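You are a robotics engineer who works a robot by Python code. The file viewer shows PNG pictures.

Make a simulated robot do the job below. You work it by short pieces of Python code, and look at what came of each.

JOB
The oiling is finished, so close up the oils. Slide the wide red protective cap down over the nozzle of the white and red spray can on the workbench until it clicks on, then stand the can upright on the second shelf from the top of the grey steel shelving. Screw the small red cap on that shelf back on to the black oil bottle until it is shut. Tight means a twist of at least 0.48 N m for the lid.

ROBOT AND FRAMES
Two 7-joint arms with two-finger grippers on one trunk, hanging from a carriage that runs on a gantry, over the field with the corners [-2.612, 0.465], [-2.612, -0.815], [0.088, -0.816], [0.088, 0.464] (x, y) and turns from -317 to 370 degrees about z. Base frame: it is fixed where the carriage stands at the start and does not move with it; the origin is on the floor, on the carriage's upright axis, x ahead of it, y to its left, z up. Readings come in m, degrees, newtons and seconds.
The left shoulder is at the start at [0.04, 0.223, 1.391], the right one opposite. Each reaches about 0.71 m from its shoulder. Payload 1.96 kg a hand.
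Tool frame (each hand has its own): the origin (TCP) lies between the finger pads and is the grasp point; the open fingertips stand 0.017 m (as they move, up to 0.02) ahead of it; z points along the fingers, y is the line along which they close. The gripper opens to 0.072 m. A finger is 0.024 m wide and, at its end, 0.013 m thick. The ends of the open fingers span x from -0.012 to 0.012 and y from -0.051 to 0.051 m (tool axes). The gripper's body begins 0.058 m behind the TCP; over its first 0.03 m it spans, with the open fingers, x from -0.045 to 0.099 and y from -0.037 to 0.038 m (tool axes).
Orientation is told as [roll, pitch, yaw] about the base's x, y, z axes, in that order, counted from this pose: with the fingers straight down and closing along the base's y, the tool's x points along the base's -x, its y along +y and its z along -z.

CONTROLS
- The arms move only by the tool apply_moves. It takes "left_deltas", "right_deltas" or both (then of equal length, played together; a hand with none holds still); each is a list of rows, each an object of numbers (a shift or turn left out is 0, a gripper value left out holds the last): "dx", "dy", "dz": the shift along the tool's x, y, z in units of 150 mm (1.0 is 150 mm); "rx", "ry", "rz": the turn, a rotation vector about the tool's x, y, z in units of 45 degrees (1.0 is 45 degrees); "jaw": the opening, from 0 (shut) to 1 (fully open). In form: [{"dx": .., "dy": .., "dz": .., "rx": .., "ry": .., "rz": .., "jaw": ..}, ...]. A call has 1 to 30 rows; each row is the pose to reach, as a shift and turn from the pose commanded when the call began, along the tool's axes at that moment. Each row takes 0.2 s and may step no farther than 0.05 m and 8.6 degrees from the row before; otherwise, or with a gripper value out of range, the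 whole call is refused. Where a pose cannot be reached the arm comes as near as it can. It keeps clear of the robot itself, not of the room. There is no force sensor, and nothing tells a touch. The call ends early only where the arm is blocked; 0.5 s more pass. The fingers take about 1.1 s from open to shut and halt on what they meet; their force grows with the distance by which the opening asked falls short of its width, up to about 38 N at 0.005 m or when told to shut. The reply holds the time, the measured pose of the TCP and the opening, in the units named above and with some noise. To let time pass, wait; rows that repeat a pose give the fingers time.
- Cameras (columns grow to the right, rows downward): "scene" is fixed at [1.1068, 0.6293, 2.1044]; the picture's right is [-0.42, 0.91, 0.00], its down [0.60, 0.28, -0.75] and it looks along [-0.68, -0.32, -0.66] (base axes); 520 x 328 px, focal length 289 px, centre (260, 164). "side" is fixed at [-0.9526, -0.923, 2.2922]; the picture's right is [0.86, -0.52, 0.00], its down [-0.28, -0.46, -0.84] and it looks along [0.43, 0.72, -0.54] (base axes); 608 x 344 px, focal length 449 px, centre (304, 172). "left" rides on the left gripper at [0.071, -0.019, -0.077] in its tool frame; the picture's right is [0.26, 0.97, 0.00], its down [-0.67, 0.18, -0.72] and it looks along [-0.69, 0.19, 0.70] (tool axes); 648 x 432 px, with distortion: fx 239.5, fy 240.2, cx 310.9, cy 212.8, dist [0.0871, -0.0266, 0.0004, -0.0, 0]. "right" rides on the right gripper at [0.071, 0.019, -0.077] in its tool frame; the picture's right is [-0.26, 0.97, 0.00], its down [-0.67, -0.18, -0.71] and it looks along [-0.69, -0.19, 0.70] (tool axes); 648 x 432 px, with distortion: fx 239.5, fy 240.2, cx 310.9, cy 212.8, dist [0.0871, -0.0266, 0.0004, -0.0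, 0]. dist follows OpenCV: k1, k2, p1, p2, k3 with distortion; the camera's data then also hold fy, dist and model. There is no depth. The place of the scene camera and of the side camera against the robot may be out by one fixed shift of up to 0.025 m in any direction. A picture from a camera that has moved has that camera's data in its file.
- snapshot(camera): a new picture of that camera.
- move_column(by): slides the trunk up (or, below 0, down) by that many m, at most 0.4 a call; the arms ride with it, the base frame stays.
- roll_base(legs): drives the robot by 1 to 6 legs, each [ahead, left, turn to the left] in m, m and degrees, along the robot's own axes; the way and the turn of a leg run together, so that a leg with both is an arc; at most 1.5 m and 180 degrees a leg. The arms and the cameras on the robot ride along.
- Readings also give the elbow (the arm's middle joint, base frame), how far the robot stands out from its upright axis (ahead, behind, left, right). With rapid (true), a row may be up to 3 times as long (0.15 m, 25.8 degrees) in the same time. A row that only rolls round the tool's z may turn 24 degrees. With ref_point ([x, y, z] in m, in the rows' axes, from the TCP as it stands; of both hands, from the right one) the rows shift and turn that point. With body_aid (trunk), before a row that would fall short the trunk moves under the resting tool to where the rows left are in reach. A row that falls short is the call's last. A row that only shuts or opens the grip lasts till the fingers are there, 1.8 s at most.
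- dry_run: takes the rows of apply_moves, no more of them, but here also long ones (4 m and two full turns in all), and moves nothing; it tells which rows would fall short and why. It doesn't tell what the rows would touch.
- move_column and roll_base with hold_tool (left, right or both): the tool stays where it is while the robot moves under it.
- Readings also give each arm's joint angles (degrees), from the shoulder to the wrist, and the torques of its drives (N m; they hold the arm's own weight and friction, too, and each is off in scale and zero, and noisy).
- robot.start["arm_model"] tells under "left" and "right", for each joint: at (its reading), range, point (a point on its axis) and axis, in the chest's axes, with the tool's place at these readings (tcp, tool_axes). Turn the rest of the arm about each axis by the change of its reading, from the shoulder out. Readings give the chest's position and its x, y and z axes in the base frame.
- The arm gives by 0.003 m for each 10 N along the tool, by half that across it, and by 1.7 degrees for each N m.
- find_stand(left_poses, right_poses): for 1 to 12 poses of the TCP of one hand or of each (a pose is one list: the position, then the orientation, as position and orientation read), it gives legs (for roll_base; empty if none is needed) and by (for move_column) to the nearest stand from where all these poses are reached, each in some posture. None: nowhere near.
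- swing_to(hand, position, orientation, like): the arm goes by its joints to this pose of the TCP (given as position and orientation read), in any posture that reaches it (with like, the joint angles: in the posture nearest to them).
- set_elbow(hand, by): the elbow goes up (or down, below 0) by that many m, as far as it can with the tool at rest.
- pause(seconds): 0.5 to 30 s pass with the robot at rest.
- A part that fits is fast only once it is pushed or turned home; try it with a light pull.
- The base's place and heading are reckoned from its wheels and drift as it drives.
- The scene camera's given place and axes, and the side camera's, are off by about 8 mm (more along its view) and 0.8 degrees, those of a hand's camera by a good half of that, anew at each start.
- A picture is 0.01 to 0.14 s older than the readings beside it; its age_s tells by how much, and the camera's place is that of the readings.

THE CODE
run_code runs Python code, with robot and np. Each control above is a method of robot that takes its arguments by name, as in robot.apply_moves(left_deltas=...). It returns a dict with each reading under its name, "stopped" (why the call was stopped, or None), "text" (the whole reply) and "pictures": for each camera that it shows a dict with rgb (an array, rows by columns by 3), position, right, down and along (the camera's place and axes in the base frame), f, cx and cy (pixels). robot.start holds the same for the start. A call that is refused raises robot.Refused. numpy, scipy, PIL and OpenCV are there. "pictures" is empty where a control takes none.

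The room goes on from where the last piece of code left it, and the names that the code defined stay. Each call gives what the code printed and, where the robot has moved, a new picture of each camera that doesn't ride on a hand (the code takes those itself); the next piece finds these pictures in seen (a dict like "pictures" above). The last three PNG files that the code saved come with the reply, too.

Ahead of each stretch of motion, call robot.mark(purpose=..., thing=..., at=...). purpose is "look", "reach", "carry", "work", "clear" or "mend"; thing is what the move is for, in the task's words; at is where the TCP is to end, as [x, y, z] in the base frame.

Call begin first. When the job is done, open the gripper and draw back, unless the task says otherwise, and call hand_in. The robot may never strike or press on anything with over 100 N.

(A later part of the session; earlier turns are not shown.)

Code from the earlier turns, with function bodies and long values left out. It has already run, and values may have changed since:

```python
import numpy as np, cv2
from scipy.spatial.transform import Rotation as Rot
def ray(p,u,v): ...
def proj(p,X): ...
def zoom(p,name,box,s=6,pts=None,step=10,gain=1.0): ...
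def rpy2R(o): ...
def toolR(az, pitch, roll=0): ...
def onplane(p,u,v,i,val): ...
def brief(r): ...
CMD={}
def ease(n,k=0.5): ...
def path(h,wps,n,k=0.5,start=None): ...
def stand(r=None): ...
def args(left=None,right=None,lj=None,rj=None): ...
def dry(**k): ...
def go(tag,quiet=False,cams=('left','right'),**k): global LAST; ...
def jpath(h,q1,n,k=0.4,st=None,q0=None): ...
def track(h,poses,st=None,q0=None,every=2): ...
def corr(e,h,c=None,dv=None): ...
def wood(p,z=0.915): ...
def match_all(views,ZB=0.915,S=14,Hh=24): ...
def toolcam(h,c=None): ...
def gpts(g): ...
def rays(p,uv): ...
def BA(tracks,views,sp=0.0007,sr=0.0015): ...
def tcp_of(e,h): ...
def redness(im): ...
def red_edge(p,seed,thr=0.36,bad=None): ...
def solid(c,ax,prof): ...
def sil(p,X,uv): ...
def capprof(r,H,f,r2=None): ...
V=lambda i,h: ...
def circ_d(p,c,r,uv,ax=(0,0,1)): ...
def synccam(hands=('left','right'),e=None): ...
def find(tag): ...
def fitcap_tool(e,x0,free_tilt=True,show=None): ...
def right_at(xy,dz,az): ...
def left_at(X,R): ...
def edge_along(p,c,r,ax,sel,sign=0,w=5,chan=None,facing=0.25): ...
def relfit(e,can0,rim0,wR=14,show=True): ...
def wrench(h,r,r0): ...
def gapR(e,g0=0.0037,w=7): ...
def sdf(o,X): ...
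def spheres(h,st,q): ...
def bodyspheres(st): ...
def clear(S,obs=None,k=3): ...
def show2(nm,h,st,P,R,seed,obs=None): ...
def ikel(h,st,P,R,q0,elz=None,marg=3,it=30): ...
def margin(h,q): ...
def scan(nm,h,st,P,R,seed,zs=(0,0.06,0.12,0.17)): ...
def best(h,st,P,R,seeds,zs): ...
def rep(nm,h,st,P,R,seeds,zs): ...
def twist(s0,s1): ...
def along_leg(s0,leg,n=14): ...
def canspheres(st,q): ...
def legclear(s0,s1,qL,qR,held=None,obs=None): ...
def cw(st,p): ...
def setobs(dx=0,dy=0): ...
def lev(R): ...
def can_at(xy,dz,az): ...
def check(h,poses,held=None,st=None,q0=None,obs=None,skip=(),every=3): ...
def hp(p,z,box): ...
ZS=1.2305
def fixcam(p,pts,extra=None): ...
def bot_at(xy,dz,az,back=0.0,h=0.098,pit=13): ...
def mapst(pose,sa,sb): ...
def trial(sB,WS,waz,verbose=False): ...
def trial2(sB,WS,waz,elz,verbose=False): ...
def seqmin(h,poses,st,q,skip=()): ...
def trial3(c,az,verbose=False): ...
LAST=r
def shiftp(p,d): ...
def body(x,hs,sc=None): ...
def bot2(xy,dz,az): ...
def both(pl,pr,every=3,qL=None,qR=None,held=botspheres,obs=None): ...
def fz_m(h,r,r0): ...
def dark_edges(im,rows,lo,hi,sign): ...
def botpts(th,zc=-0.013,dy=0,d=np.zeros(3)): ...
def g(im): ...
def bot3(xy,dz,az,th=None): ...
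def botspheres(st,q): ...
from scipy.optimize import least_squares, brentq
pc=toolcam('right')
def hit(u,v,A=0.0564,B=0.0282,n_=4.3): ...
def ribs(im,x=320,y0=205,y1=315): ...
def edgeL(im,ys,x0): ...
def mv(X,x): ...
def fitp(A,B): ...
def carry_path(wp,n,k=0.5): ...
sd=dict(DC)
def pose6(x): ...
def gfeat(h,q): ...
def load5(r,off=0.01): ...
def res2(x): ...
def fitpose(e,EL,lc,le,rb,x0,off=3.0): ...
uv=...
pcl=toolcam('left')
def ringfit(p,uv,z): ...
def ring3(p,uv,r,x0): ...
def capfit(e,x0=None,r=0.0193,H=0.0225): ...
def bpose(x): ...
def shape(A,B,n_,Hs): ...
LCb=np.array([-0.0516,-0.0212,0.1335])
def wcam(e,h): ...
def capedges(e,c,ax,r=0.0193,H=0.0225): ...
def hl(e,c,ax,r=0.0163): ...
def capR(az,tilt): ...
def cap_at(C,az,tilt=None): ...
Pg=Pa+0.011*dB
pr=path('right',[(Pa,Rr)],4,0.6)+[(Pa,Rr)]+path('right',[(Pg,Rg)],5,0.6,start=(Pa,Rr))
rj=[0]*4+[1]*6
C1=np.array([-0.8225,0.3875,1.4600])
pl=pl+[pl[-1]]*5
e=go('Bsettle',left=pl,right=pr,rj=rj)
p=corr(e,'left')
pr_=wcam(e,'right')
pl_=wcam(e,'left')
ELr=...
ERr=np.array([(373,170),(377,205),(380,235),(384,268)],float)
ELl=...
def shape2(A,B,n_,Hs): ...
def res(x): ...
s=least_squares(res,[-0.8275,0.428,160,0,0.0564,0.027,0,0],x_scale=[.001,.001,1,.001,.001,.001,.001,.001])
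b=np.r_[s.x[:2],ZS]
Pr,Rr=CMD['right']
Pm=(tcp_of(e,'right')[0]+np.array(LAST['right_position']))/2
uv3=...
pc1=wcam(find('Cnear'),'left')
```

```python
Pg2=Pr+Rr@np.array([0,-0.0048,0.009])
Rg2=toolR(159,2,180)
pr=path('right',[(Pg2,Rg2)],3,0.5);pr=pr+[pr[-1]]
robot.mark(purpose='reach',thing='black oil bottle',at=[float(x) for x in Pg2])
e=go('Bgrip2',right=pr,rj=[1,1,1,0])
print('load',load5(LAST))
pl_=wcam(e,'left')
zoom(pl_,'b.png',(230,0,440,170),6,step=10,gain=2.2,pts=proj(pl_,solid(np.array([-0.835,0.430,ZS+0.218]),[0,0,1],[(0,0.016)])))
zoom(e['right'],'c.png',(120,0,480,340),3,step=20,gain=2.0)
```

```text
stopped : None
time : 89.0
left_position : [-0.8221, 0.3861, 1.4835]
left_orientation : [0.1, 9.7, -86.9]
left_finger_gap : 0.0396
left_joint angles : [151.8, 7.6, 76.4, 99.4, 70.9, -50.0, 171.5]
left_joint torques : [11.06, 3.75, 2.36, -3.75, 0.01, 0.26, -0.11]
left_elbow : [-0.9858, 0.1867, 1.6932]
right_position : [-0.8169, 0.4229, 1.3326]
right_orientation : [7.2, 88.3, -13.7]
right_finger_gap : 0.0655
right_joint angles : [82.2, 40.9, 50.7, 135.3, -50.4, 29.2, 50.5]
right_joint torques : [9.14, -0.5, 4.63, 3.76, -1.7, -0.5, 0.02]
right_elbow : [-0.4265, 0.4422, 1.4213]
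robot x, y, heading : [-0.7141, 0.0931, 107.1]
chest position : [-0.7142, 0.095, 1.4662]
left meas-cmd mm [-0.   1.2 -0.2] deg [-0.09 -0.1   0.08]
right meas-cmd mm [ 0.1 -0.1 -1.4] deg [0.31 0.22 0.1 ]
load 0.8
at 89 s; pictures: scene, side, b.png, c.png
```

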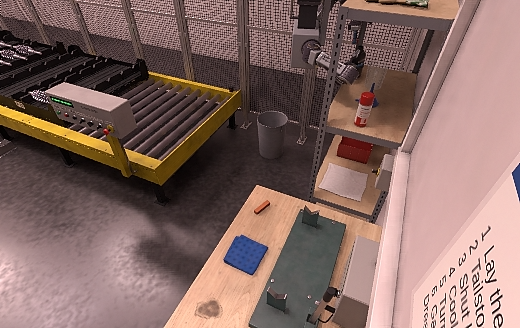

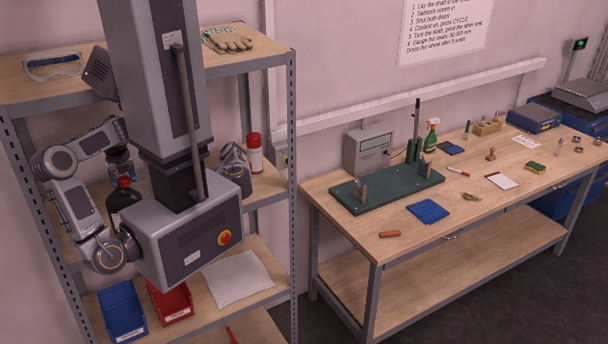

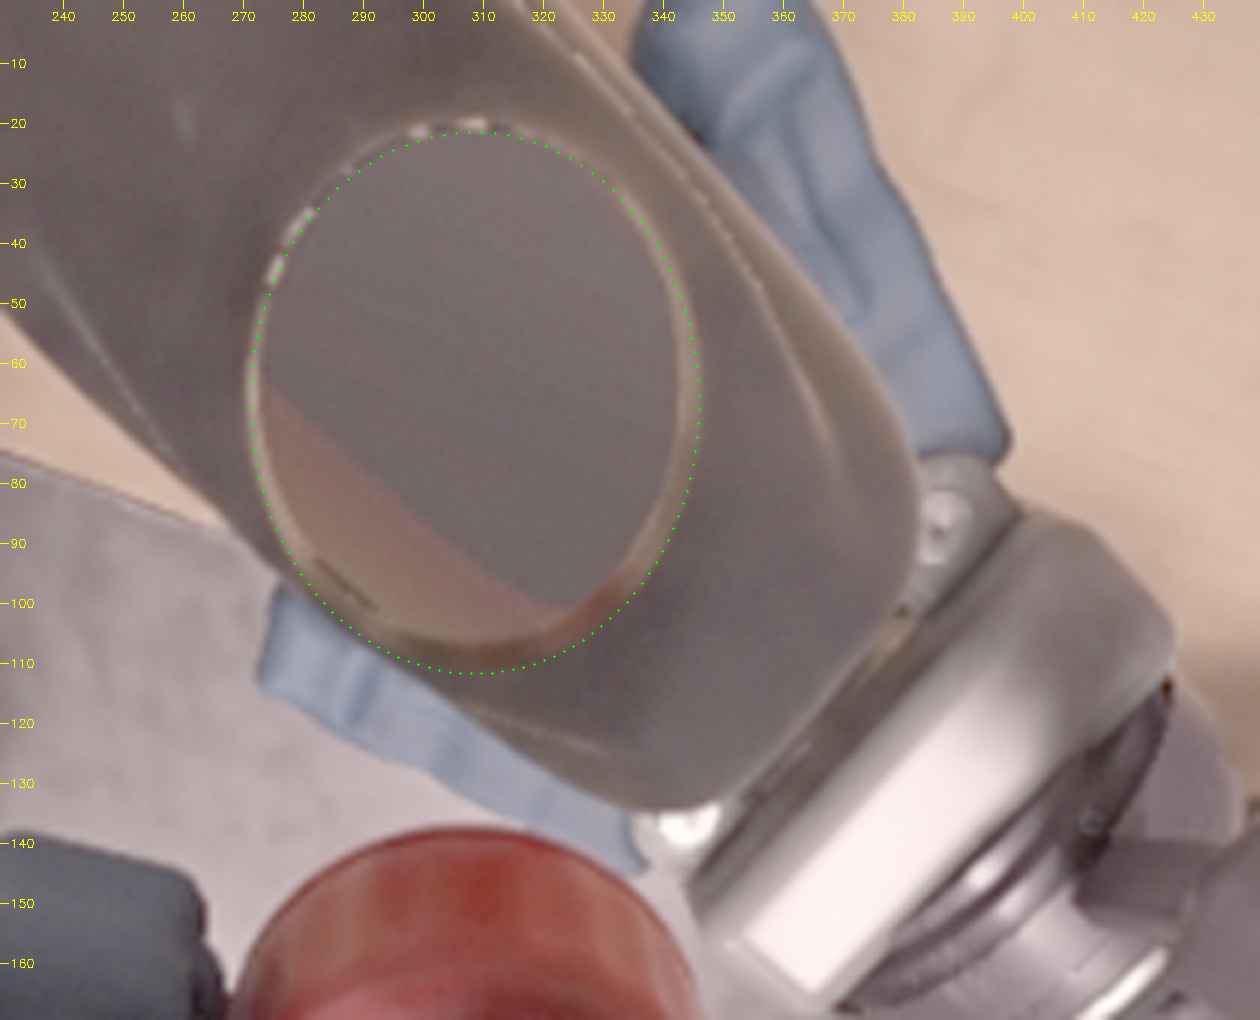

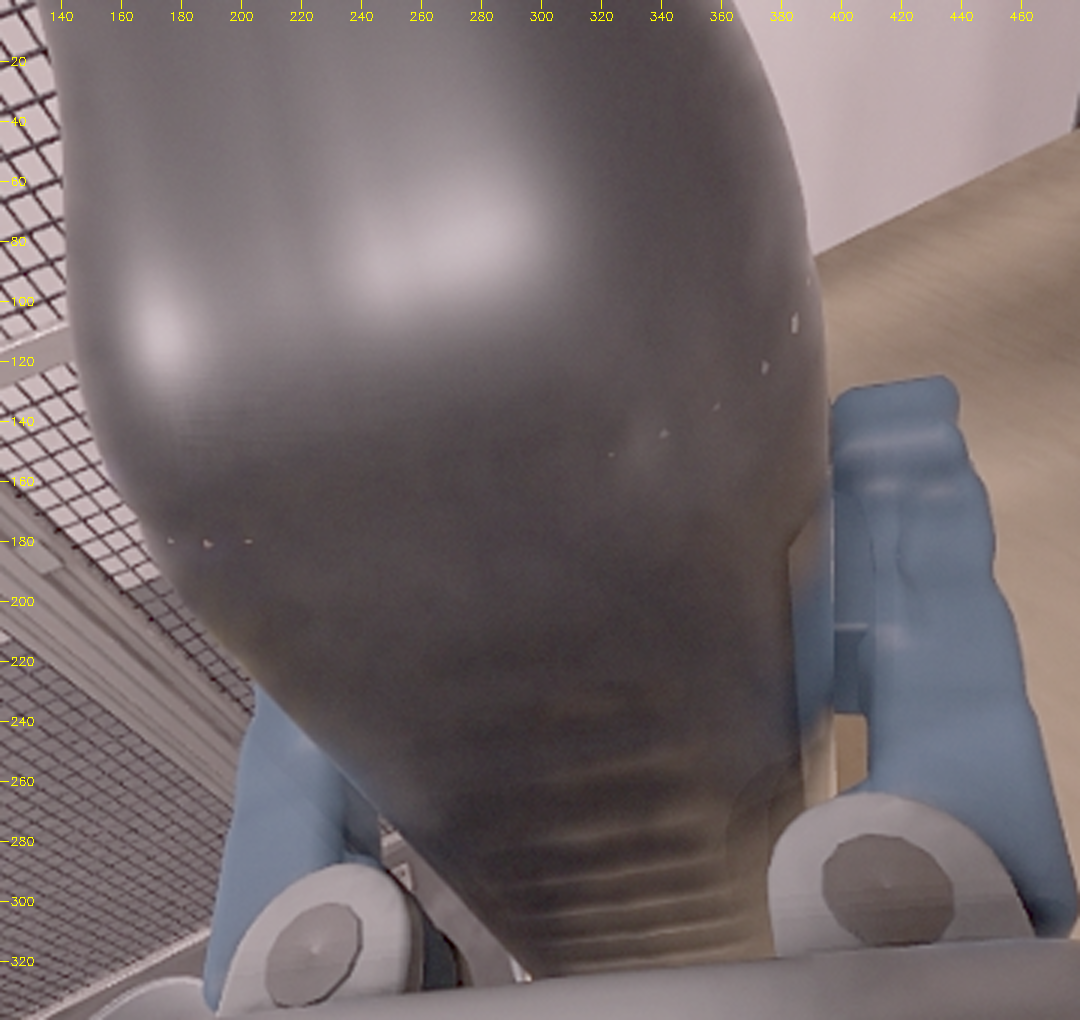

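```python
uv4=[(u,v-0.7) for u,v in uv3]
Pl,Rl=CMD['left']
def cmdcam(h,P,R):
    p=dict(toolcam(h));p['position']=P+R@p['position']
    for k in('right','down','along'): p[k]=R@p[k]
    return p
pcm=cmdcam('left',Pl,Rl)
for z in (0.215,0.219,0.222): print(z,ringfit(pcm,uv4,ZS+z)[0].round(4))
NKl=np.r_[ringfit(pcm,uv4,ZS+0.219)[0][:2],ZS+0.219]
print(tcp_of(e,'left')[0]-Pl,np.degrees(Rot.from_matrix(tcp_of(e,'left')[1]@Rl.T).as_rotvec()))
AZ3=273
over=cap_at(NKl+[0,0,0.0095],AZ3);down=cap_at(NKl+[0,0,-0.004],AZ3)
pl=path('left',[over],5,0.8)+[cap_at(NKl+[0,0,z],AZ3) for z in(0.0075,0.004,0.0,-0.003,-0.004)]
both(pl,[CMD['right']]*len(pl),3,held=None)
dry(left=pl)
print(robot.dry_run(**args(left=pl+[cap_at(NKl+[0,0,-0.015],az) for az in range(AZ3,AZ3-331,-20)]))['text'])
print(robot.dry_run(**args(left=pl+[(NKl+[0,0,0.009],toolR(az,90)) for az in range(AZ3,AZ3-331,-20)]))['text'])
```

```text
0.215 [-0.8341  0.4295  0.0164]
0.219 [-0.8343  0.4298  0.0159]
0.222 [-0.8345  0.43    0.0155]
[-0.00165794  0.0006469   0.00038531] [-0.15875901 -0.15555397  0.07171524]
0 L [152   7  76  99  71 -50 170] (0.043, 'topbeam', 'fore') R [ 82  41  51 135 -50  30  51] (0.044, 'jug', 'finger') (0.042, 'finger', 'cam') 
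3 L [150   4  70  90  70 -51 164] (0.023, 'topbeam', 'fore') R [ 82  41  51 135 -50  30  51] (0.044, 'jug', 'finger') (0.045, 'finger', 'cam') 
6 L [149   3  69  90  70 -50 164] (0.025, 'topbeam', 'fore') R [ 82  41  51 135 -50  30  51] (0.044, 'jug', 'finger') (0.044, 'finger', 'cam') 
9 L [148   4  70  91  69 -48 165] (0.03, 'topbeam', 'fore') R [ 82  41  51 135 -50  30  51] (0.044, 'jug', 'finger') (0.039, 'finger', 'cam') 
left 10 max step [0.0126 0.    ]
every row is in reach
left hand would fall short: row 22, 23, 24, 25, 26, 27 (row 22: the arm would meet the robot's body; short by 0.001 m and 16.0 degrees; another posture of the arm reaches the last pose; with body_aid the robot looks for a place from which the rows are in reach)
every row is in reach
at 89 s; pictures: scene, side
```

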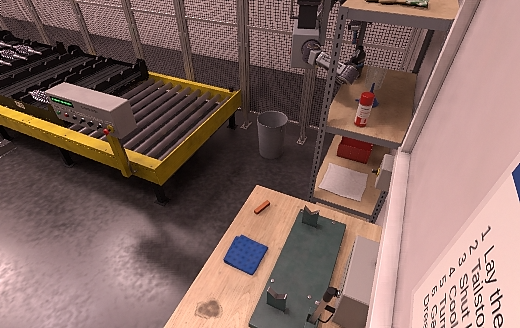

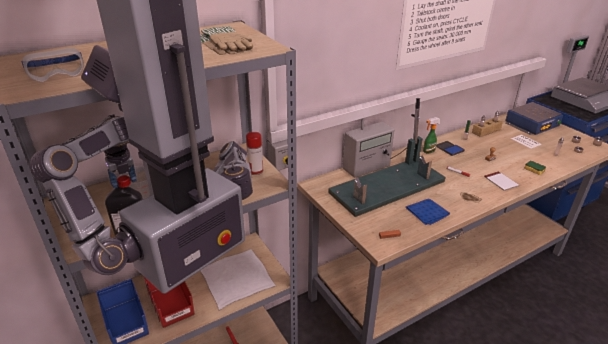

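```python
pl=path('left',[over],5,0.8)
robot.mark(purpose='carry',thing='small red cap',at=[float(x) for x in down[0]])
e=go('Cover2',left=pl)
pcm=cmdcam('left',*CMD['left'])
X=np.r_[solid(NKl,[0,0,1],[(0,0.0159),(-0.008,0.0159)])]
zoom(e['left'],'a.png',(0,0,648,432),2,step=50,gain=1.6)
zoom(e['left'],'b.png',(240,80,380,240),7,step=10,gain=2.4,pts=proj(pcm,X))
zoom(e['left'],'c.png',(240,80,380,240),7,step=10,gain=2.4)
```

```text
stopped : None
time : 90.5
left_position : [-0.8343, 0.4277, 1.4831]
left_orientation : [0.1, 9.7, -86.9]
left_finger_gap : 0.0396
left_joint angles : [150.1, 2.8, 68.6, 88.7, 69.8, -51.2, 162.7]
left_joint torques : [12.51, 4.35, 2.25, -3.61, -0.13, 0.37, -0.06]
left_elbow : [-0.9688, 0.2023, 1.6875]
right_position : [-0.8168, 0.4231, 1.3326]
right_orientation : [7.1, 88.1, -13.9]
right_finger_gap : 0.0655
right_joint angles : [82.3, 40.9, 50.7, 135.3, -50.2, 29.3, 50.7]
right_joint torques : [8.34, -0.75, 4.27, 4.36, -1.86, -0.61, -0.13]
right_elbow : [-0.4268, 0.442, 1.4228]
robot x, y, heading : [-0.7141, 0.0931, 107.1]
chest position : [-0.7142, 0.095, 1.4662]
left meas-cmd mm [-0.4  0.5  0.4] deg [-0.09 -0.1   0.08]
right meas-cmd mm [ 0.2  0.1 -1.4] deg [0.26 0.02 0.  ]
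at 90 s; pictures: scene, side, a.png, b.png, c.png
```

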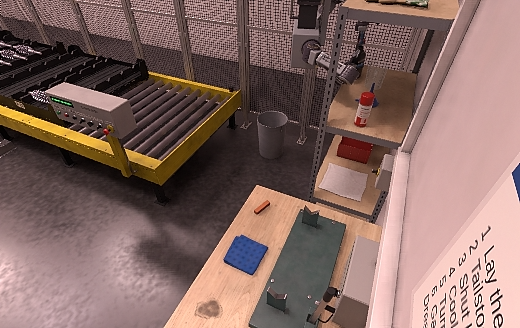

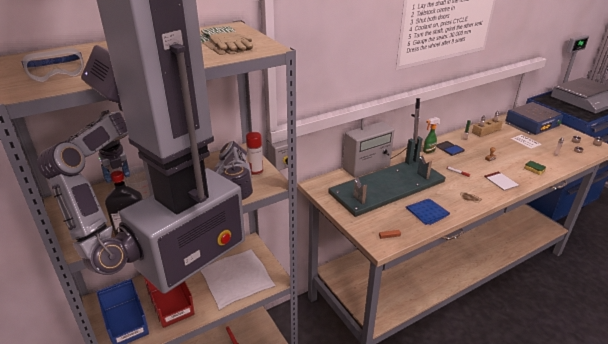

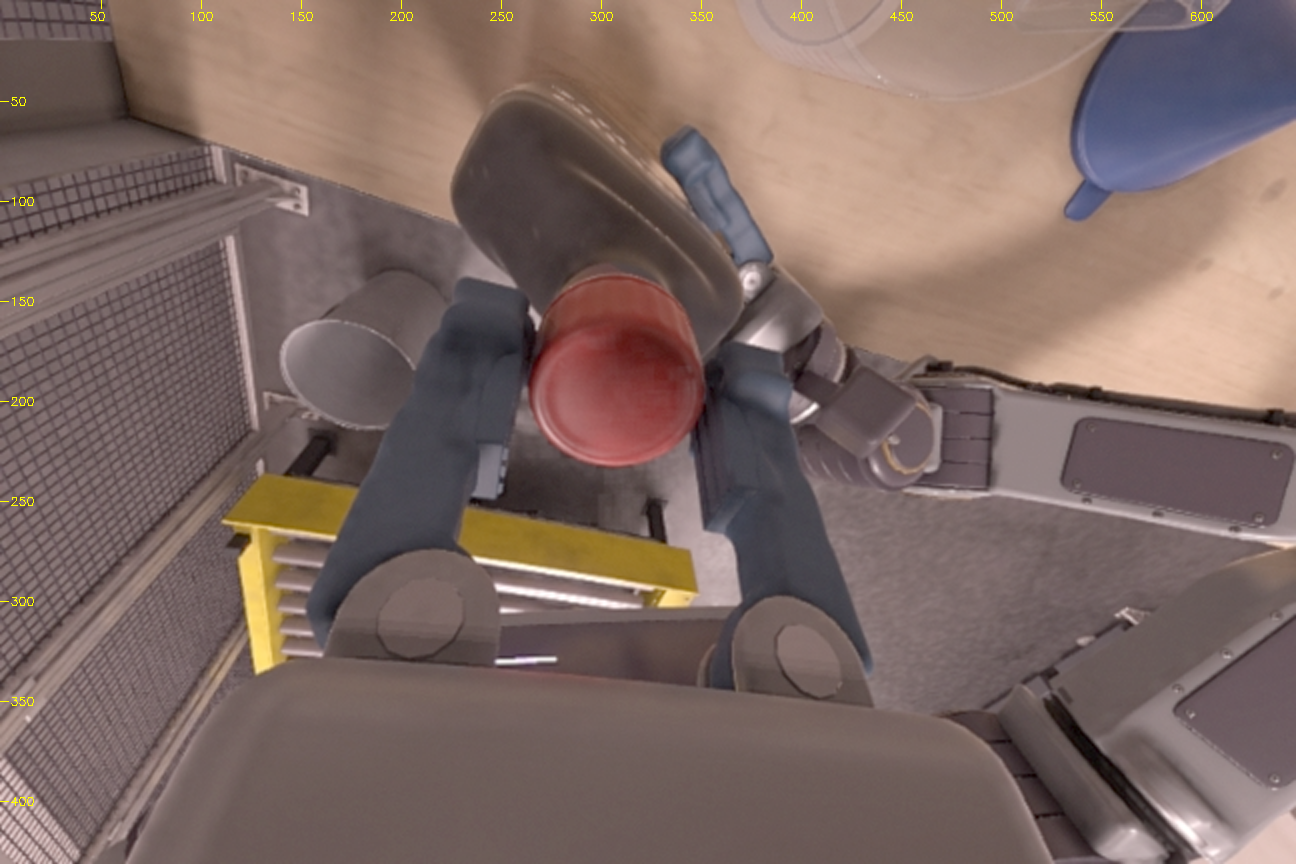

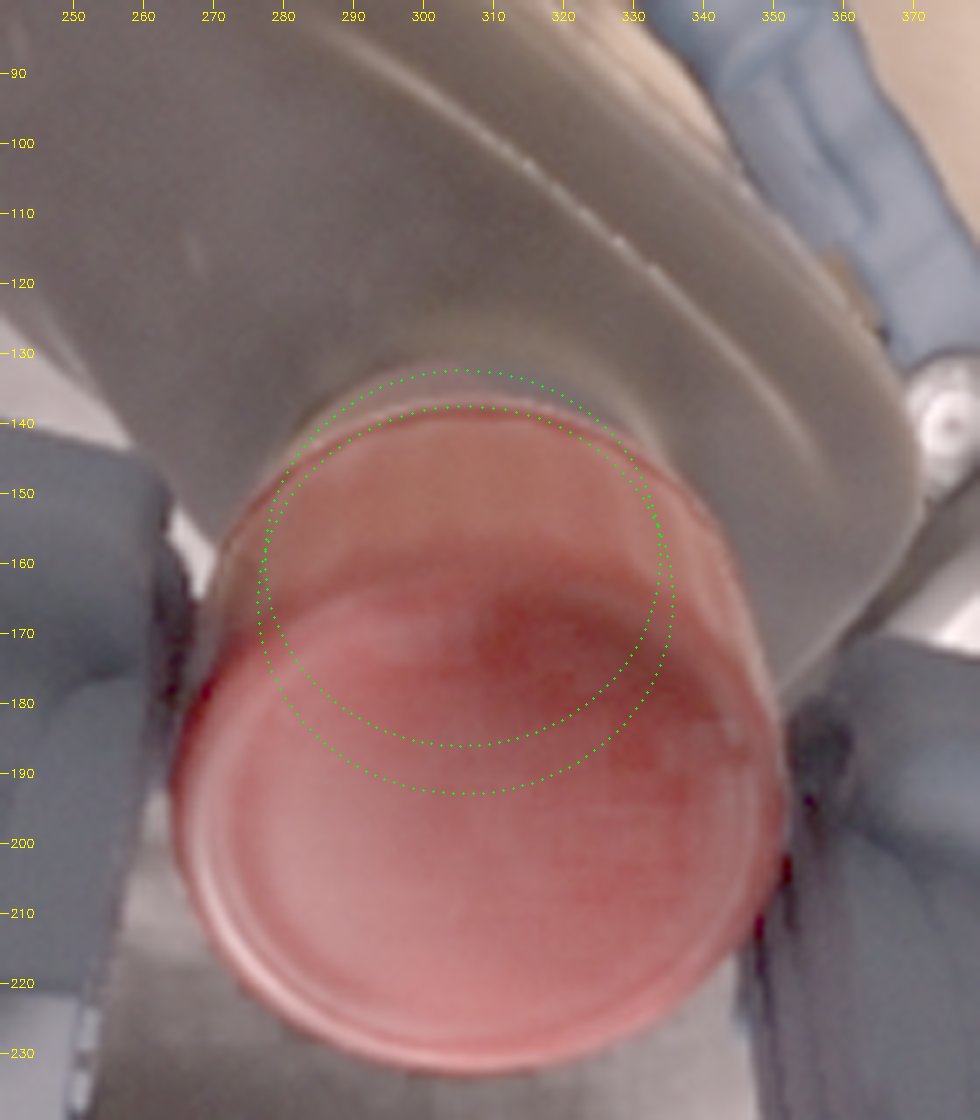

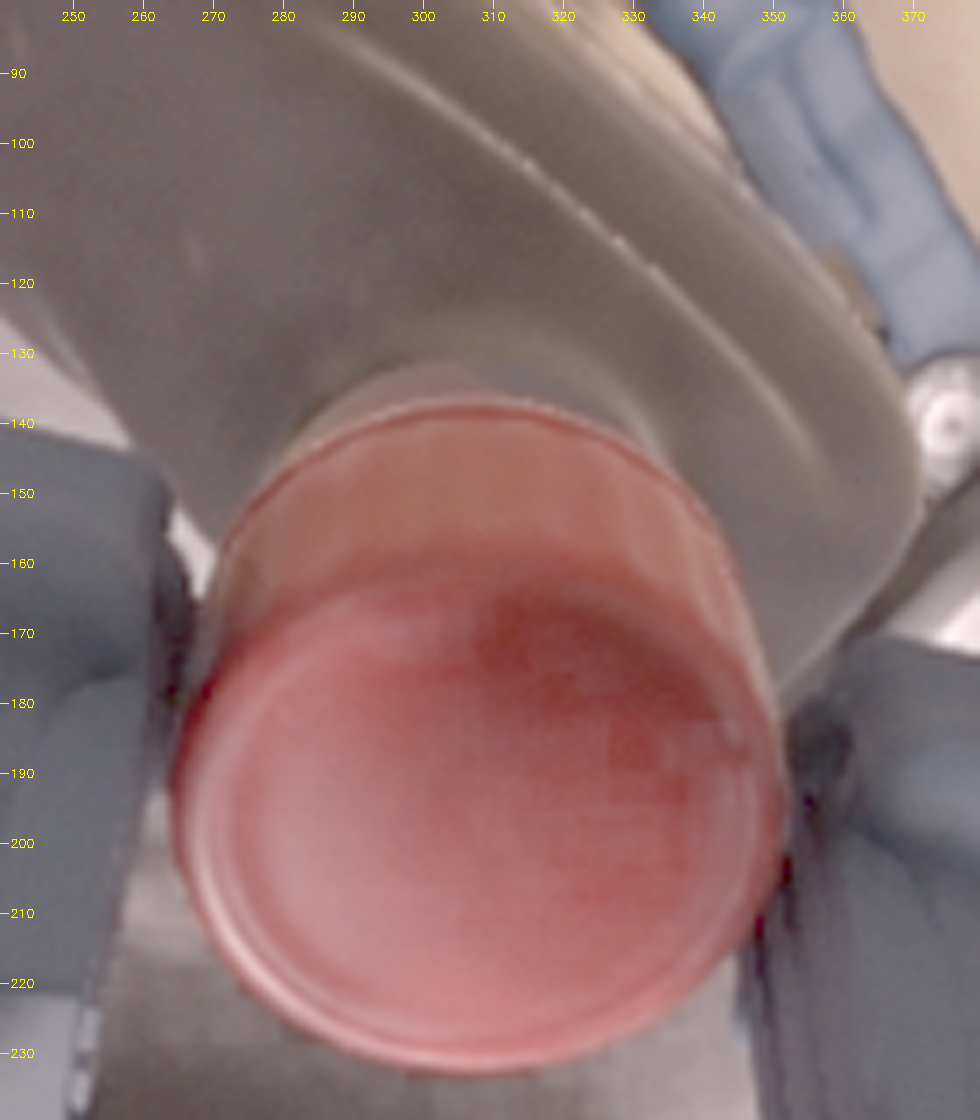

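```python
uv5=[(281,143),(290,135.5),(300,131.7),(310,131.5),(320,134),(328,139),(334,146)]
pA=cmdcam('left',*find('Bgrip2')['cmd']['left']);pB=pcm
def res(x):
    o=[]
    for p_,U in((pA,uv4),(pB,uv5)):
        for u,v in U:
            oo,d=ray(p_,u,v);Y=oo+d*(x[2]-oo[2])/d[2];o.append((np.linalg.norm(Y[:2]-x[:2])-x[3])*1000)
    return np.array(o)
s=least_squares(res,[*NKl,0.016],x_scale=0.001);print(s.x.round(4),s.x[2]-ZS,s.fun.round(1))
A=find('Bgrip2')['right']['rgb'];B=e['right']['rgb']
def shift(A,B,box):
    x0,y0,x1,y1=box;a=A[y0:y1,x0:x1].mean(2).astype(np.float32);b=B[y0:y1,x0:x1].mean(2).astype(np.float32)
    W=np.eye(2,3,dtype=np.float32)
    try: cc,W=cv2.findTransformECC(a,b,W,cv2.MOTION_TRANSLATION,(3,100,1e-5),None,3);return W[:,2].round(2),round(cc,3)
    except Exception as ex: return None
print('bottle',shift(A,B,(150,85,205,140)),shift(A,B,(372,165,394,230)),'mesh',shift(A,B,(10,20,120,150)),'jug',shift(A,B,(540,100,640,300)))
print(wrench('right',LAST,find('Bgrip2')['r']))
sd['rgb']=robot.snapshot(camera='side')['pictures']['side']['rgb']
zoom(sd,'b.png',(95,155,145,205),16,step=5,gain=1.5,pts=proj(sd,solid(np.r_[NKl[:2],ZS+0.2107],[0,0,1],[(0,0.017)])))
```

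```text
[-0.8337  0.429   1.4399  0.0172] 0.20943633086246538 [-0.1 -0.2 -0.  -0.   0.2  0.1 -0.  -0.1 -0.1  0.  -0.2 -0.3 -0.1  0.3
  0.3  0.1  0.  -0.2 -0.2  0.3 -0.1 -0.1 -0.3 -0.1  0.2  0.5]
bottle (array([0.07, 0.09], dtype=float32), 0.999) (array([-0.18,  0.45], dtype=float32), 0.983) mesh (array([-0.33, -0.03], dtype=float32), 0.992) jug (array([-0.87,  0.01], dtype=float32), 0.985)
(array([ 1.6, -5.3, -2.3]), array([ 0.52,  0.84, -1.06]), array([-0.8 , -0.25, -0.36,  0.6 , -0.16, -0.11, -0.15]))
at 90 s; pictures: b.png
```

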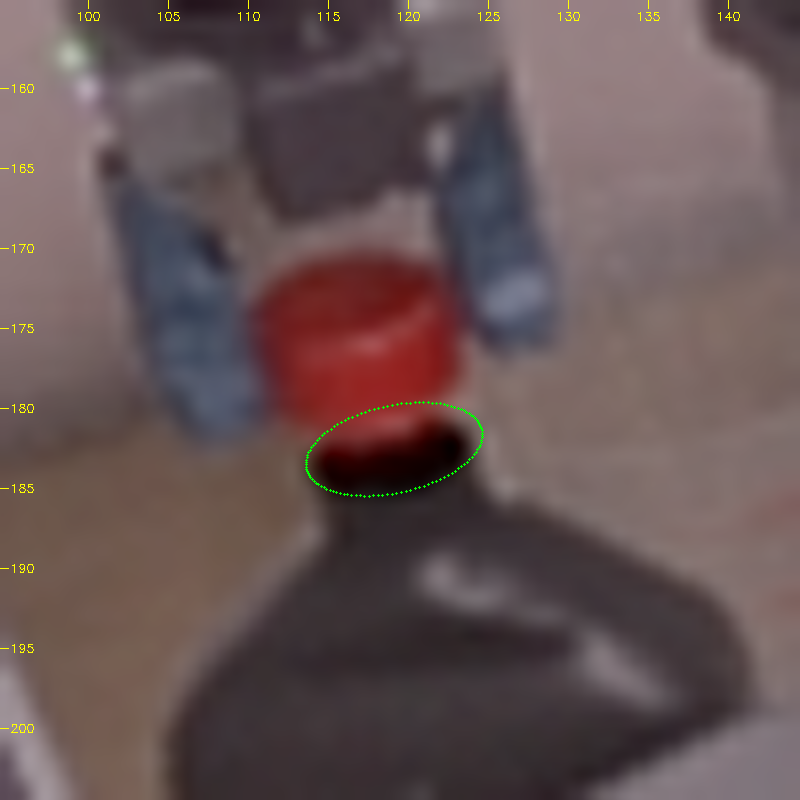

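```python
NKl=np.array([-0.8337,0.4290,1.4399])
base=dict(LAST)
robot.mark(purpose='carry',thing='small red cap',at=[float(x) for x in cap_at(NKl,AZ3)[0]])
for z in (0.009,0.002,-0.004):
    pl=path('left',[cap_at(NKl+[0,0,z],AZ3)],3,0.5)
    e=go('Cdown',left=pl,quiet=True)
    f=fz_m('left',LAST,base);print(z,LAST['left_position'],LAST['left_orientation'],'fz',f[0],'res',f[1],'right load',load5(LAST))
    if LAST['stopped'] or abs(f[0][0])>4 or LAST['left_position'][2]-CMD['left'][0][2]>0.0025: break
brief(LAST)
zoom(e['left'],'a.png',(240,80,380,240),7,step=10,gain=2.4)
sd['rgb']=robot.snapshot(camera='side')['pictures']['side']['rgb']
zoom(sd,'b.png',(95,155,145,205),16,step=5,gain=1.5)
```

```text
left meas-cmd mm [-0.1  0.1 -0. ] deg [-0.09 -0.1   0.08]
right meas-cmd mm [ 0.3  0.1 -1.4] deg [0.3  0.12 0.1 ]
0.009 [-0.8334, 0.4265, 1.4726] [0.1, 9.7, -86.9] fz [ 0.62 -0.05] res [-0.21 -0.19  0.18 -0.01  0.02  0.   -0.03] right load 1.1
left meas-cmd mm [-0.  -0.6  0.3] deg [-0.09 -0.1   0.08]
right meas-cmd mm [ 0.3  0.1 -1.4] deg [ 0.28  0.12 -0.1 ]
0.002 [-0.8333, 0.4258, 1.4659] [0.1, 9.7, -86.9] fz [ 0.76 -0.13] res [-0.35 -0.36  0.3  -0.01  0.    0.01  0.  ] right load 1.2
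left meas-cmd mm [0.8 1.1 1.6] deg [-0.21  0.19  0.13]
right meas-cmd mm [ 0.3 -0.1 -1.4] deg [0.32 0.01 0.11]
-0.004 [-0.8325, 0.4275, 1.4612] [-0.2, 9.6, -86.9] fz [-4.51 -0.15] res [-0.84 -0.99  0.31 -0.33  0.24  0.03  0.04] right load 1.0
stopped : None
time : 93.0
left_position : [-0.8325, 0.4275, 1.4612]
left_orientation : [-0.2, 9.6, -86.9]
left_finger_gap : 0.0396
left_joint angles : [147.2, 4.2, 69.9, 92.8, 68.4, -46.9, 166.2]
left_joint torques : [10.12, 2.55, 1.92, -2.92, 0.17, 0.13, -0.02]
left_elbow : [-0.9784, 0.2154, 1.6831]
right_position : [-0.8167, 0.4229, 1.3326]
right_orientation : [9.1, 88.1, -11.8]
right_finger_gap : 0.0655
right_joint angles : [82.2, 40.9, 50.7, 135.3, -50.3, 29.3, 50.5]
right_joint torques : [8.53, 0.2, 4.33, 4.08, -1.73, -0.54, 0.03]
right_elbow : [-0.428, 0.4427, 1.4232]
robot x, y, heading : [-0.7141, 0.093, 107.1]
chest position : [-0.7141, 0.0951, 1.4664]
at 93 s; pictures: scene, side, a.png, b.png
```

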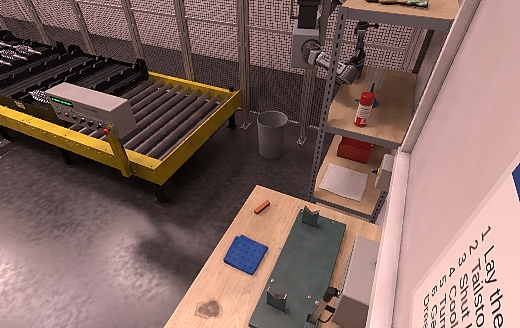

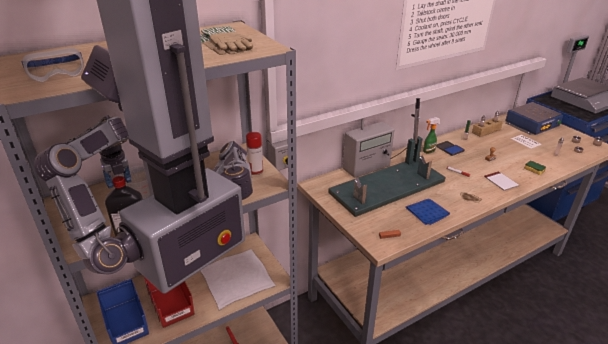

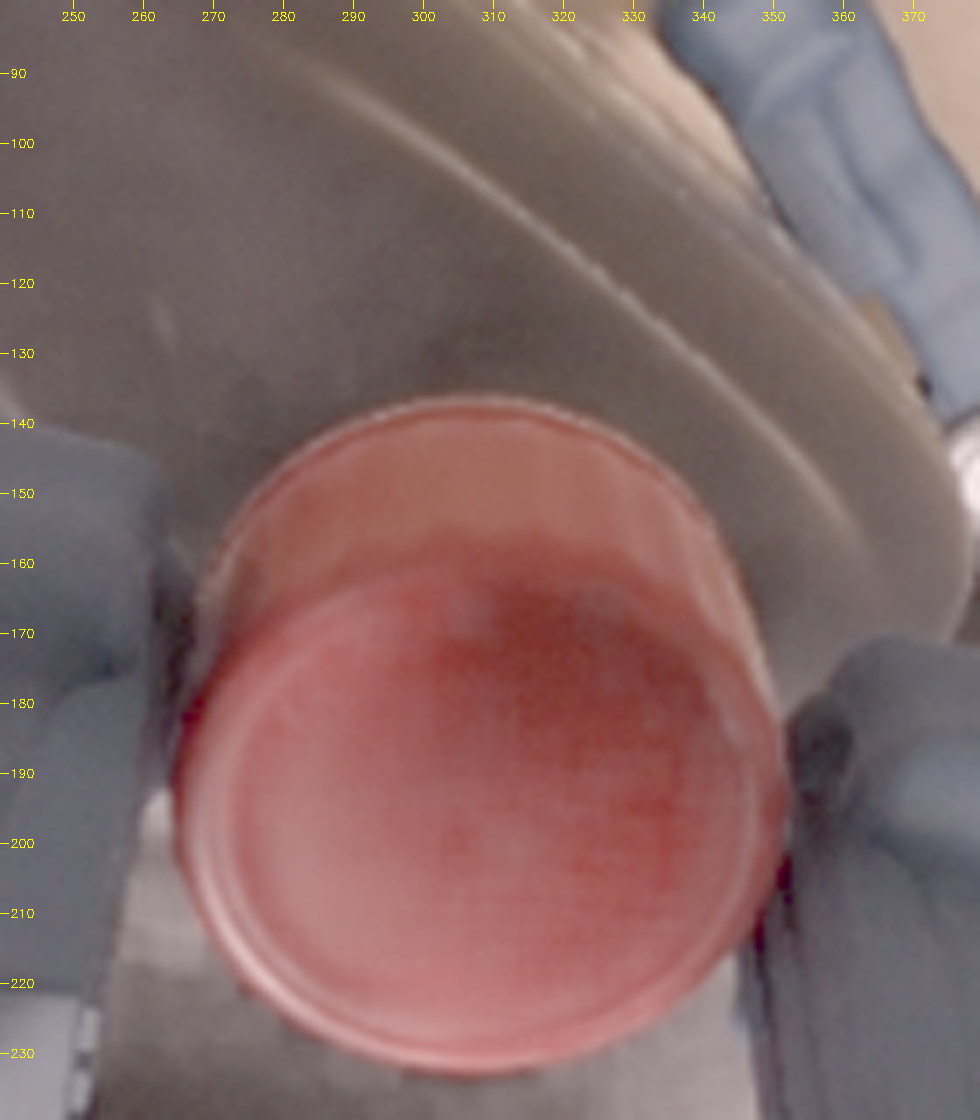

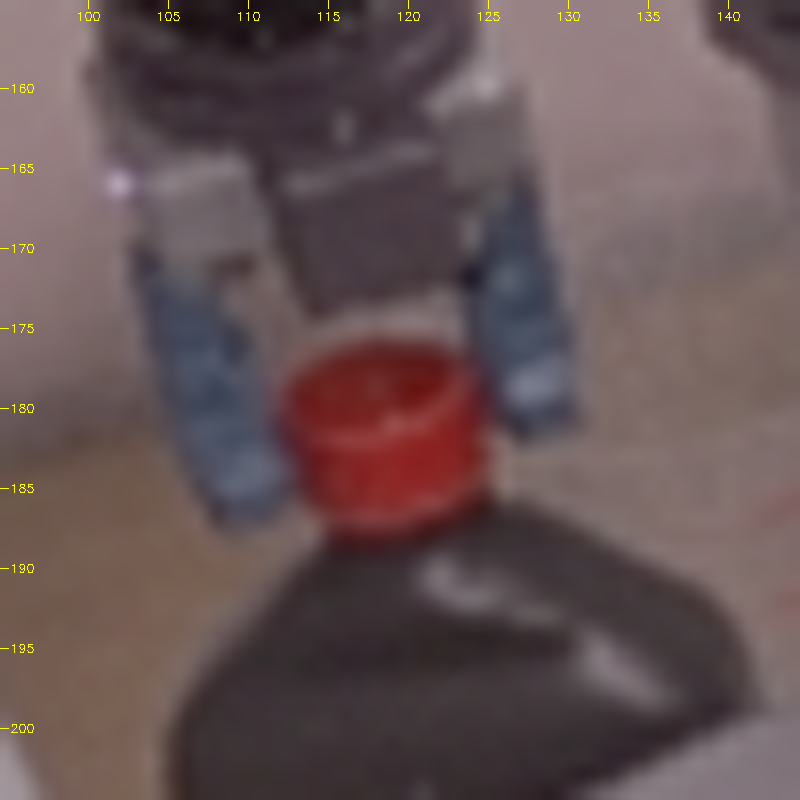

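```python
AZ4=286
AXY=np.array([-0.8333,0.4294])
Pv=np.r_[AXY,1.4570]
pl=[CMD['left']]+path('left',[(Pv,toolR(AZ4,90))],3,0.4)
both(pl,[CMD['right']]*len(pl),3,held=None)
dry(left=pl,lj=[0.72]*4)
robot.mark(purpose='mend',thing='small red cap',at=[float(x) for x in Pv])
e=go('Csquare',left=pl,lj=[0.72]*4)
print(LAST["left joints allow a turn about the tool's z of"])
zoom(e['left'],'a.png',(0,0,648,432),2,step=50,gain=1.6)
zoom(e['left'],'b.png',(240,110,380,250),7,step=10,gain=2.0,pts=proj(pcl,solid(np.array([0,0,0.0195]),[0,0,-1],[(0,0.0193),(0.0225,0.0185)])))
```

```text
0 L [147   5  70  93  68 -46 167] (0.037, 'topbeam', 'fore') R [ 82  41  51 135 -50  30  51] (0.044, 'jug', 'finger') (0.032, 'finger', 'cam') 
3 L [145  -3  65  81  74 -59 168] (0.035, 'topbeam', 'fore') R [ 82  41  51 135 -50  30  51] (0.044, 'jug', 'finger') (0.036, 'finger', 'cam') 
left 4 max step [1.6000e-03 6.5069e+00]
every row is in reach
stopped : None
time : 94.8
left_position : [-0.8343, 0.4296, 1.4569]
left_orientation : [0.2, -0.1, -73.7]
left_finger_gap : 0.052
left_joint angles : [145.0, -2.8, 64.5, 80.5, 73.8, -58.8, 168.2]
left_joint torques : [13.88, 3.9, 2.27, -4.19, 0.05, 0.02, -0.14]
left_elbow : [-0.9511, 0.2306, 1.6725]
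right_position : [-0.8167, 0.4231, 1.3326]
right_orientation : [6.7, 88.3, -14.5]
right_finger_gap : 0.0655
right_joint angles : [82.1, 40.9, 50.7, 135.2, -50.4, 29.1, 50.5]
right_joint torques : [9.11, -0.42, 4.08, 5.16, -0.98, -0.42, 0.12]
right_elbow : [-0.4254, 0.441, 1.4202]
robot x, y, heading : [-0.7141, 0.0931, 107.1]
chest position : [-0.7142, 0.095, 1.4662]
left meas-cmd mm [-1.   0.2 -0.1] deg [-0.04 -0.22  0.3 ]
right meas-cmd mm [ 0.3  0.1 -1.4] deg [ 0.3   0.22 -0.2 ]
[270.0, -10.0]
at 95 s; pictures: scene, side, a.png, b.png
```

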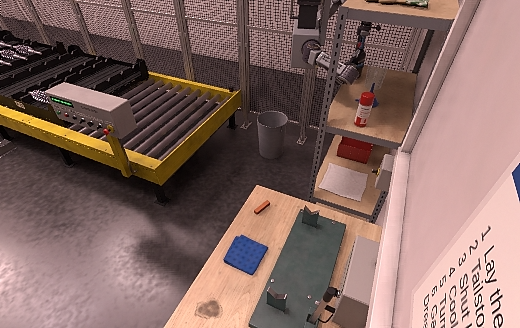

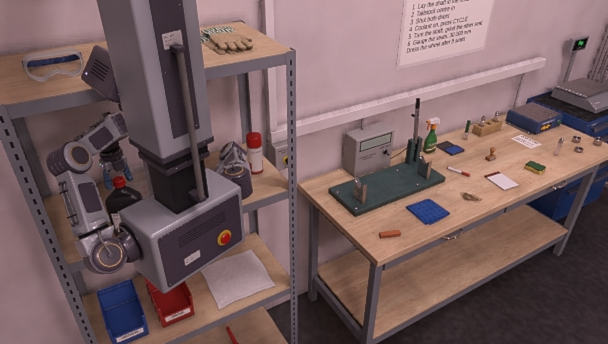

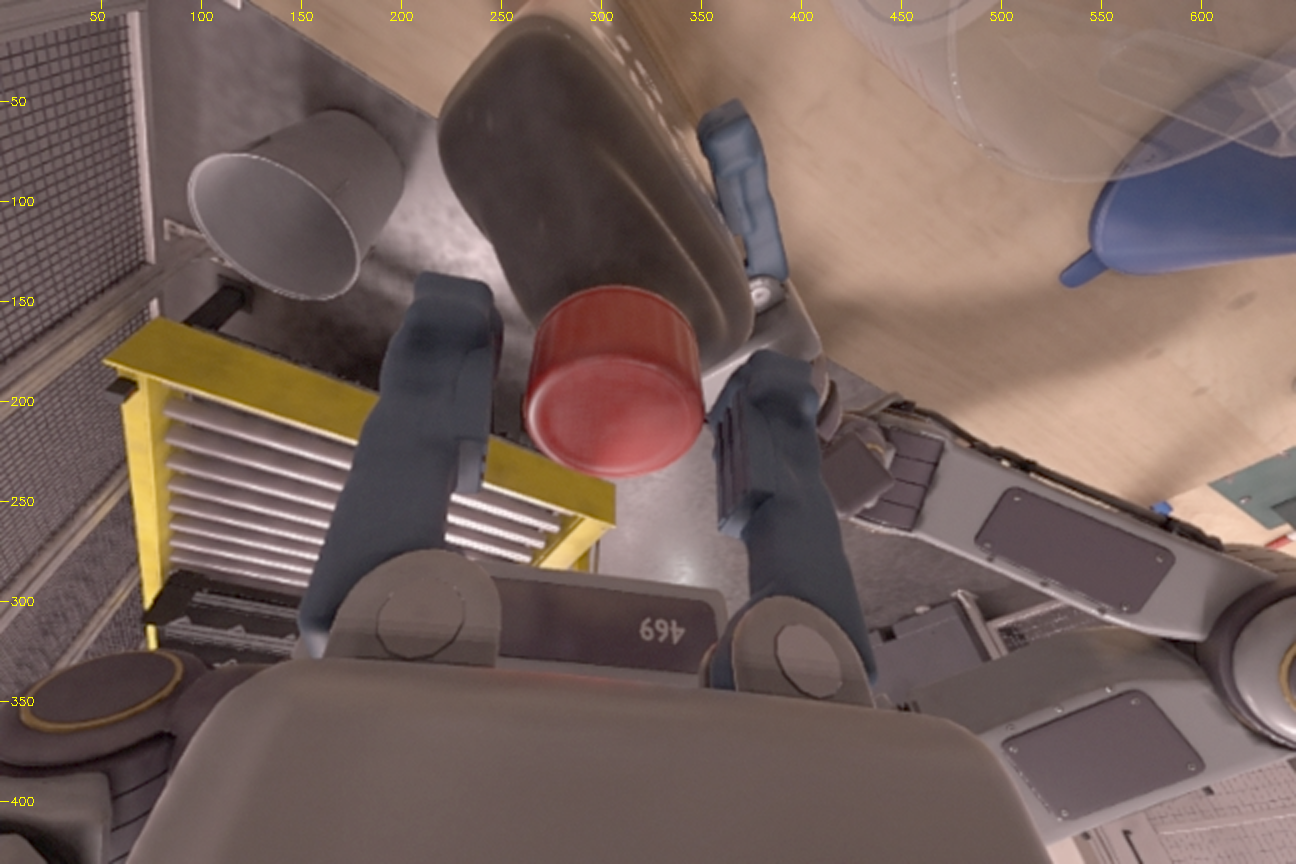

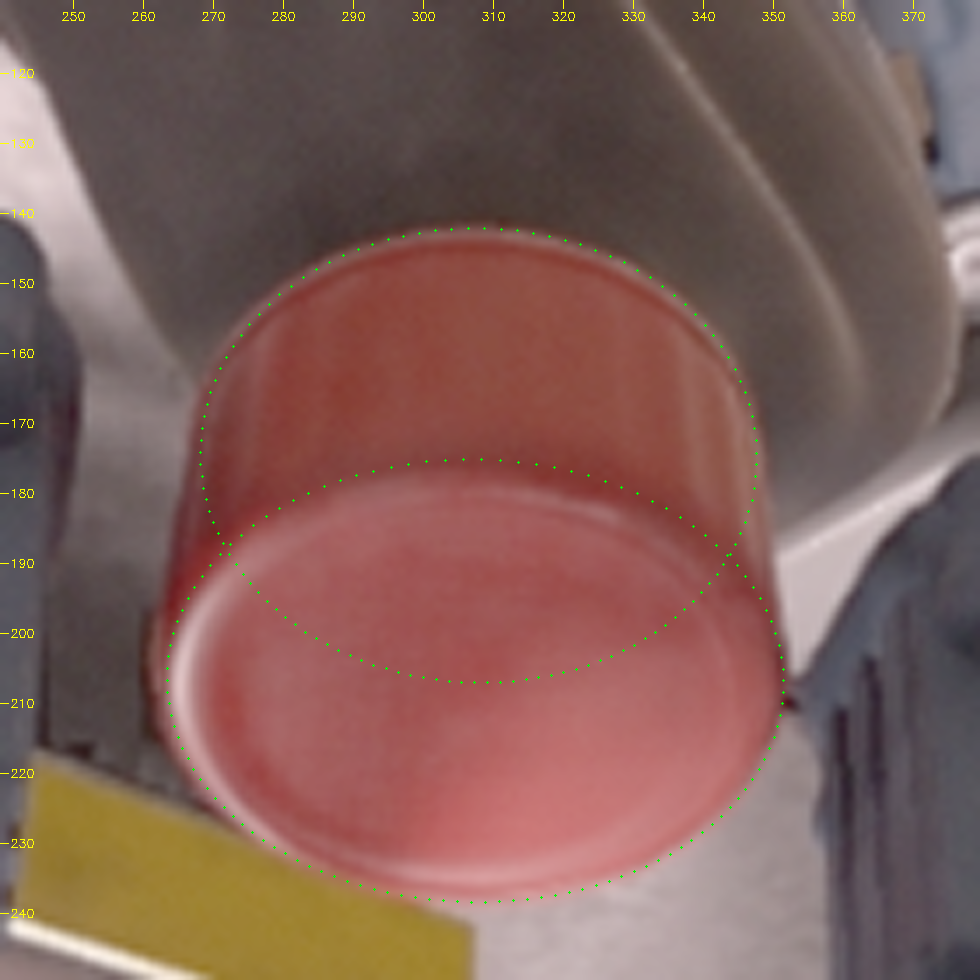

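```python
base=dict(LAST)
Pv2=Pv+toolR(AZ4,90)@np.array([0,-0.0003,0.0025])
turn=[6,20,40,62,84,106,128,150,172,194,214,230,240]
pl=[CMD['left']]+[(Pv2,toolR(AZ4-a,90)) for a in turn]
dry(left=pl,lj=[0]*len(pl))
pl2=pl+[(Pv2,toolR(AZ4-a,90)) for a in range(255,346,15)]
dry(left=pl2,lj=[0]*len(pl2))
both(pl2,[CMD['right']]*len(pl2),2,held=None)
```

```text
left 14 max step [2.5e-03 2.2e+01]
every row is in reach
left 21 max step [2.5e-03 2.2e+01]
every row is in reach
0 L [145  -3  65  81  74 -59 168] (0.035, 'topbeam', 'fore') R [ 82  41  51 135 -50  30  51] (0.044, 'jug', 'finger') (0.036, 'finger', 'cam') 
2 L [147  -3  62  83  68 -60 152] (0.039, 'topbeam', 'fore') R [ 82  41  51 135 -50  30  51] (0.044, 'jug', 'finger') (0.029, 'finger', 'cam') 
4 L [152  -3  55  87  55 -63 118] (0.042, 'topbeam', 'fore') R [ 82  41  51 135 -50  30  51] (0.044, 'jug', 'finger') (0.041, 'finger', 'cam') 
6 L [156  -4  49  90  39 -66  83] (0.045, 'topbeam', 'fore') R [ 82  41  51 135 -50  30  51] (0.044, 'jug', 'finger') (0.07, 'finger', 'cam') 
8 L [160  -6  42  91  23 -67  49] (0.047, 'topbeam', 'fore') R [ 82  41  51 135 -50  30  51] (0.044, 'jug', 'finger') (0.053, 'finger', 'cam') 
10 L [163  -9  35  92   7 -68  14] (0.048, 'topbeam', 'fore') R [ 82  41  51 135 -50  30  51] (0.044, 'jug', 'finger') (0.03, 'finger', 'cam') 
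12 L [164 -12  29  92  -6 -68 -14] (0.048, 'topbeam', 'fore') R [ 82  41  51 135 -50  30  51] (0.044, 'jug', 'finger') (0.035, 'finger', 'cam') 
14 L [165 -14  25  92 -15 -68 -34] (0.047, 'topbeam', 'fore') R [ 82  41  51 135 -50  30  51] (0.044, 'jug', 'finger') (0.049, 'finger', 'cam') 
16 L [166 -16  20  91 -26 -67 -57] (0.047, 'topbeam', 'fore') R [ 82  41  51 135 -50  30  51] (0.044, 'jug', 'finger') (0.069, 'finger', 'cam') 
18 L [166 -19  16  90 -37 -66 -81] (0.045, 'topbeam', 'fore') R [ 82  41  51 135 -50  30  51] (0.044, 'jug', 'finger') (0.063, 'finger', 'cam') 
20 L [ 165  -22   11   88  -47  -65 -105] (0.044, 'topbeam', 'fore') R [ 82  41  51 135 -50  30  51] (0.044, 'jug', 'finger') (0.043, 'finger', 'cam') 
at 95 s; pictures: scene, side
```

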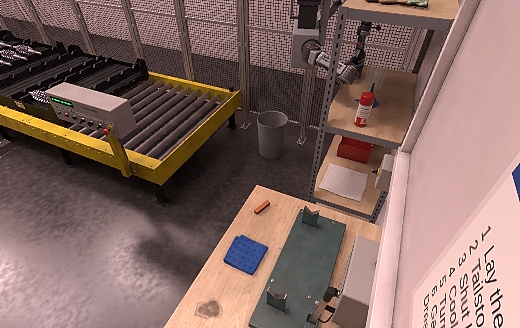

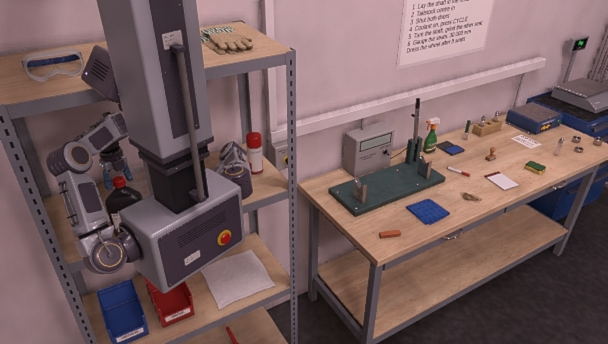

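```python
turn=[6,20,40,62,84,106,128,150,172,192,208,218]
pl=[CMD['left']]+[(Pv2,toolR(AZ4-a,90)) for a in turn]
robot.mark(purpose='work',thing='small red cap',at=[float(x) for x in Pv2])
e=go('Cturn1',left=pl,lj=[0]*len(pl))
print(LAST["left joints allow a turn about the tool's z of"],'right load',load5(LAST))
zoom(e['left'],'a.png',(0,0,648,432),2,step=50,gain=1.6)
zoom(e['left'],'b.png',(240,110,380,250),7,step=10,gain=2.0,pts=proj(pcl,solid(np.array([0,0,0.0195]),[0,0,-1],[(0,0.0193),(0.0225,0.0185)])))
zoom(e['right'],'c.png',(120,0,480,340),3,step=20,gain=2.0)
```

```text
stopped : None
time : 98.6
left_position : [-0.8343, 0.4291, 1.4548]
left_orientation : [0.1, 0.0, 68.0]
left_finger_gap : 0.0388
left_joint angles : [163.7, -10.7, 31.4, 92.4, -0.8, -68.3, -5.3]
left_joint torques : [12.48, 5.24, -0.3, -4.81, 0.01, 0.13, -0.15]
left_elbow : [-0.9075, 0.1761, 1.7032]
right_position : [-0.8169, 0.4231, 1.3326]
right_orientation : [7.6, 88.1, -13.6]
right_finger_gap : 0.0655
right_joint angles : [82.3, 40.9, 50.7, 135.3, -50.2, 29.5, 50.6]
right_joint torques : [8.65, -0.81, 4.27, 4.37, -1.62, -0.6, 0.05]
right_elbow : [-0.4262, 0.4429, 1.4184]
robot x, y, heading : [-0.7141, 0.0931, 107.1]
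chest position : [-0.7142, 0.095, 1.4662]
left meas-cmd mm [-0.7 -0.2  0.3] deg [0.04 0.09 0.  ]
right meas-cmd mm [ 0.1  0.1 -1.4] deg [ 0.28  0.02 -0.2 ]
[50.0, -220.0] right load 0.4
at 99 s; pictures: scene, side, a.png, b.png, c.png
```

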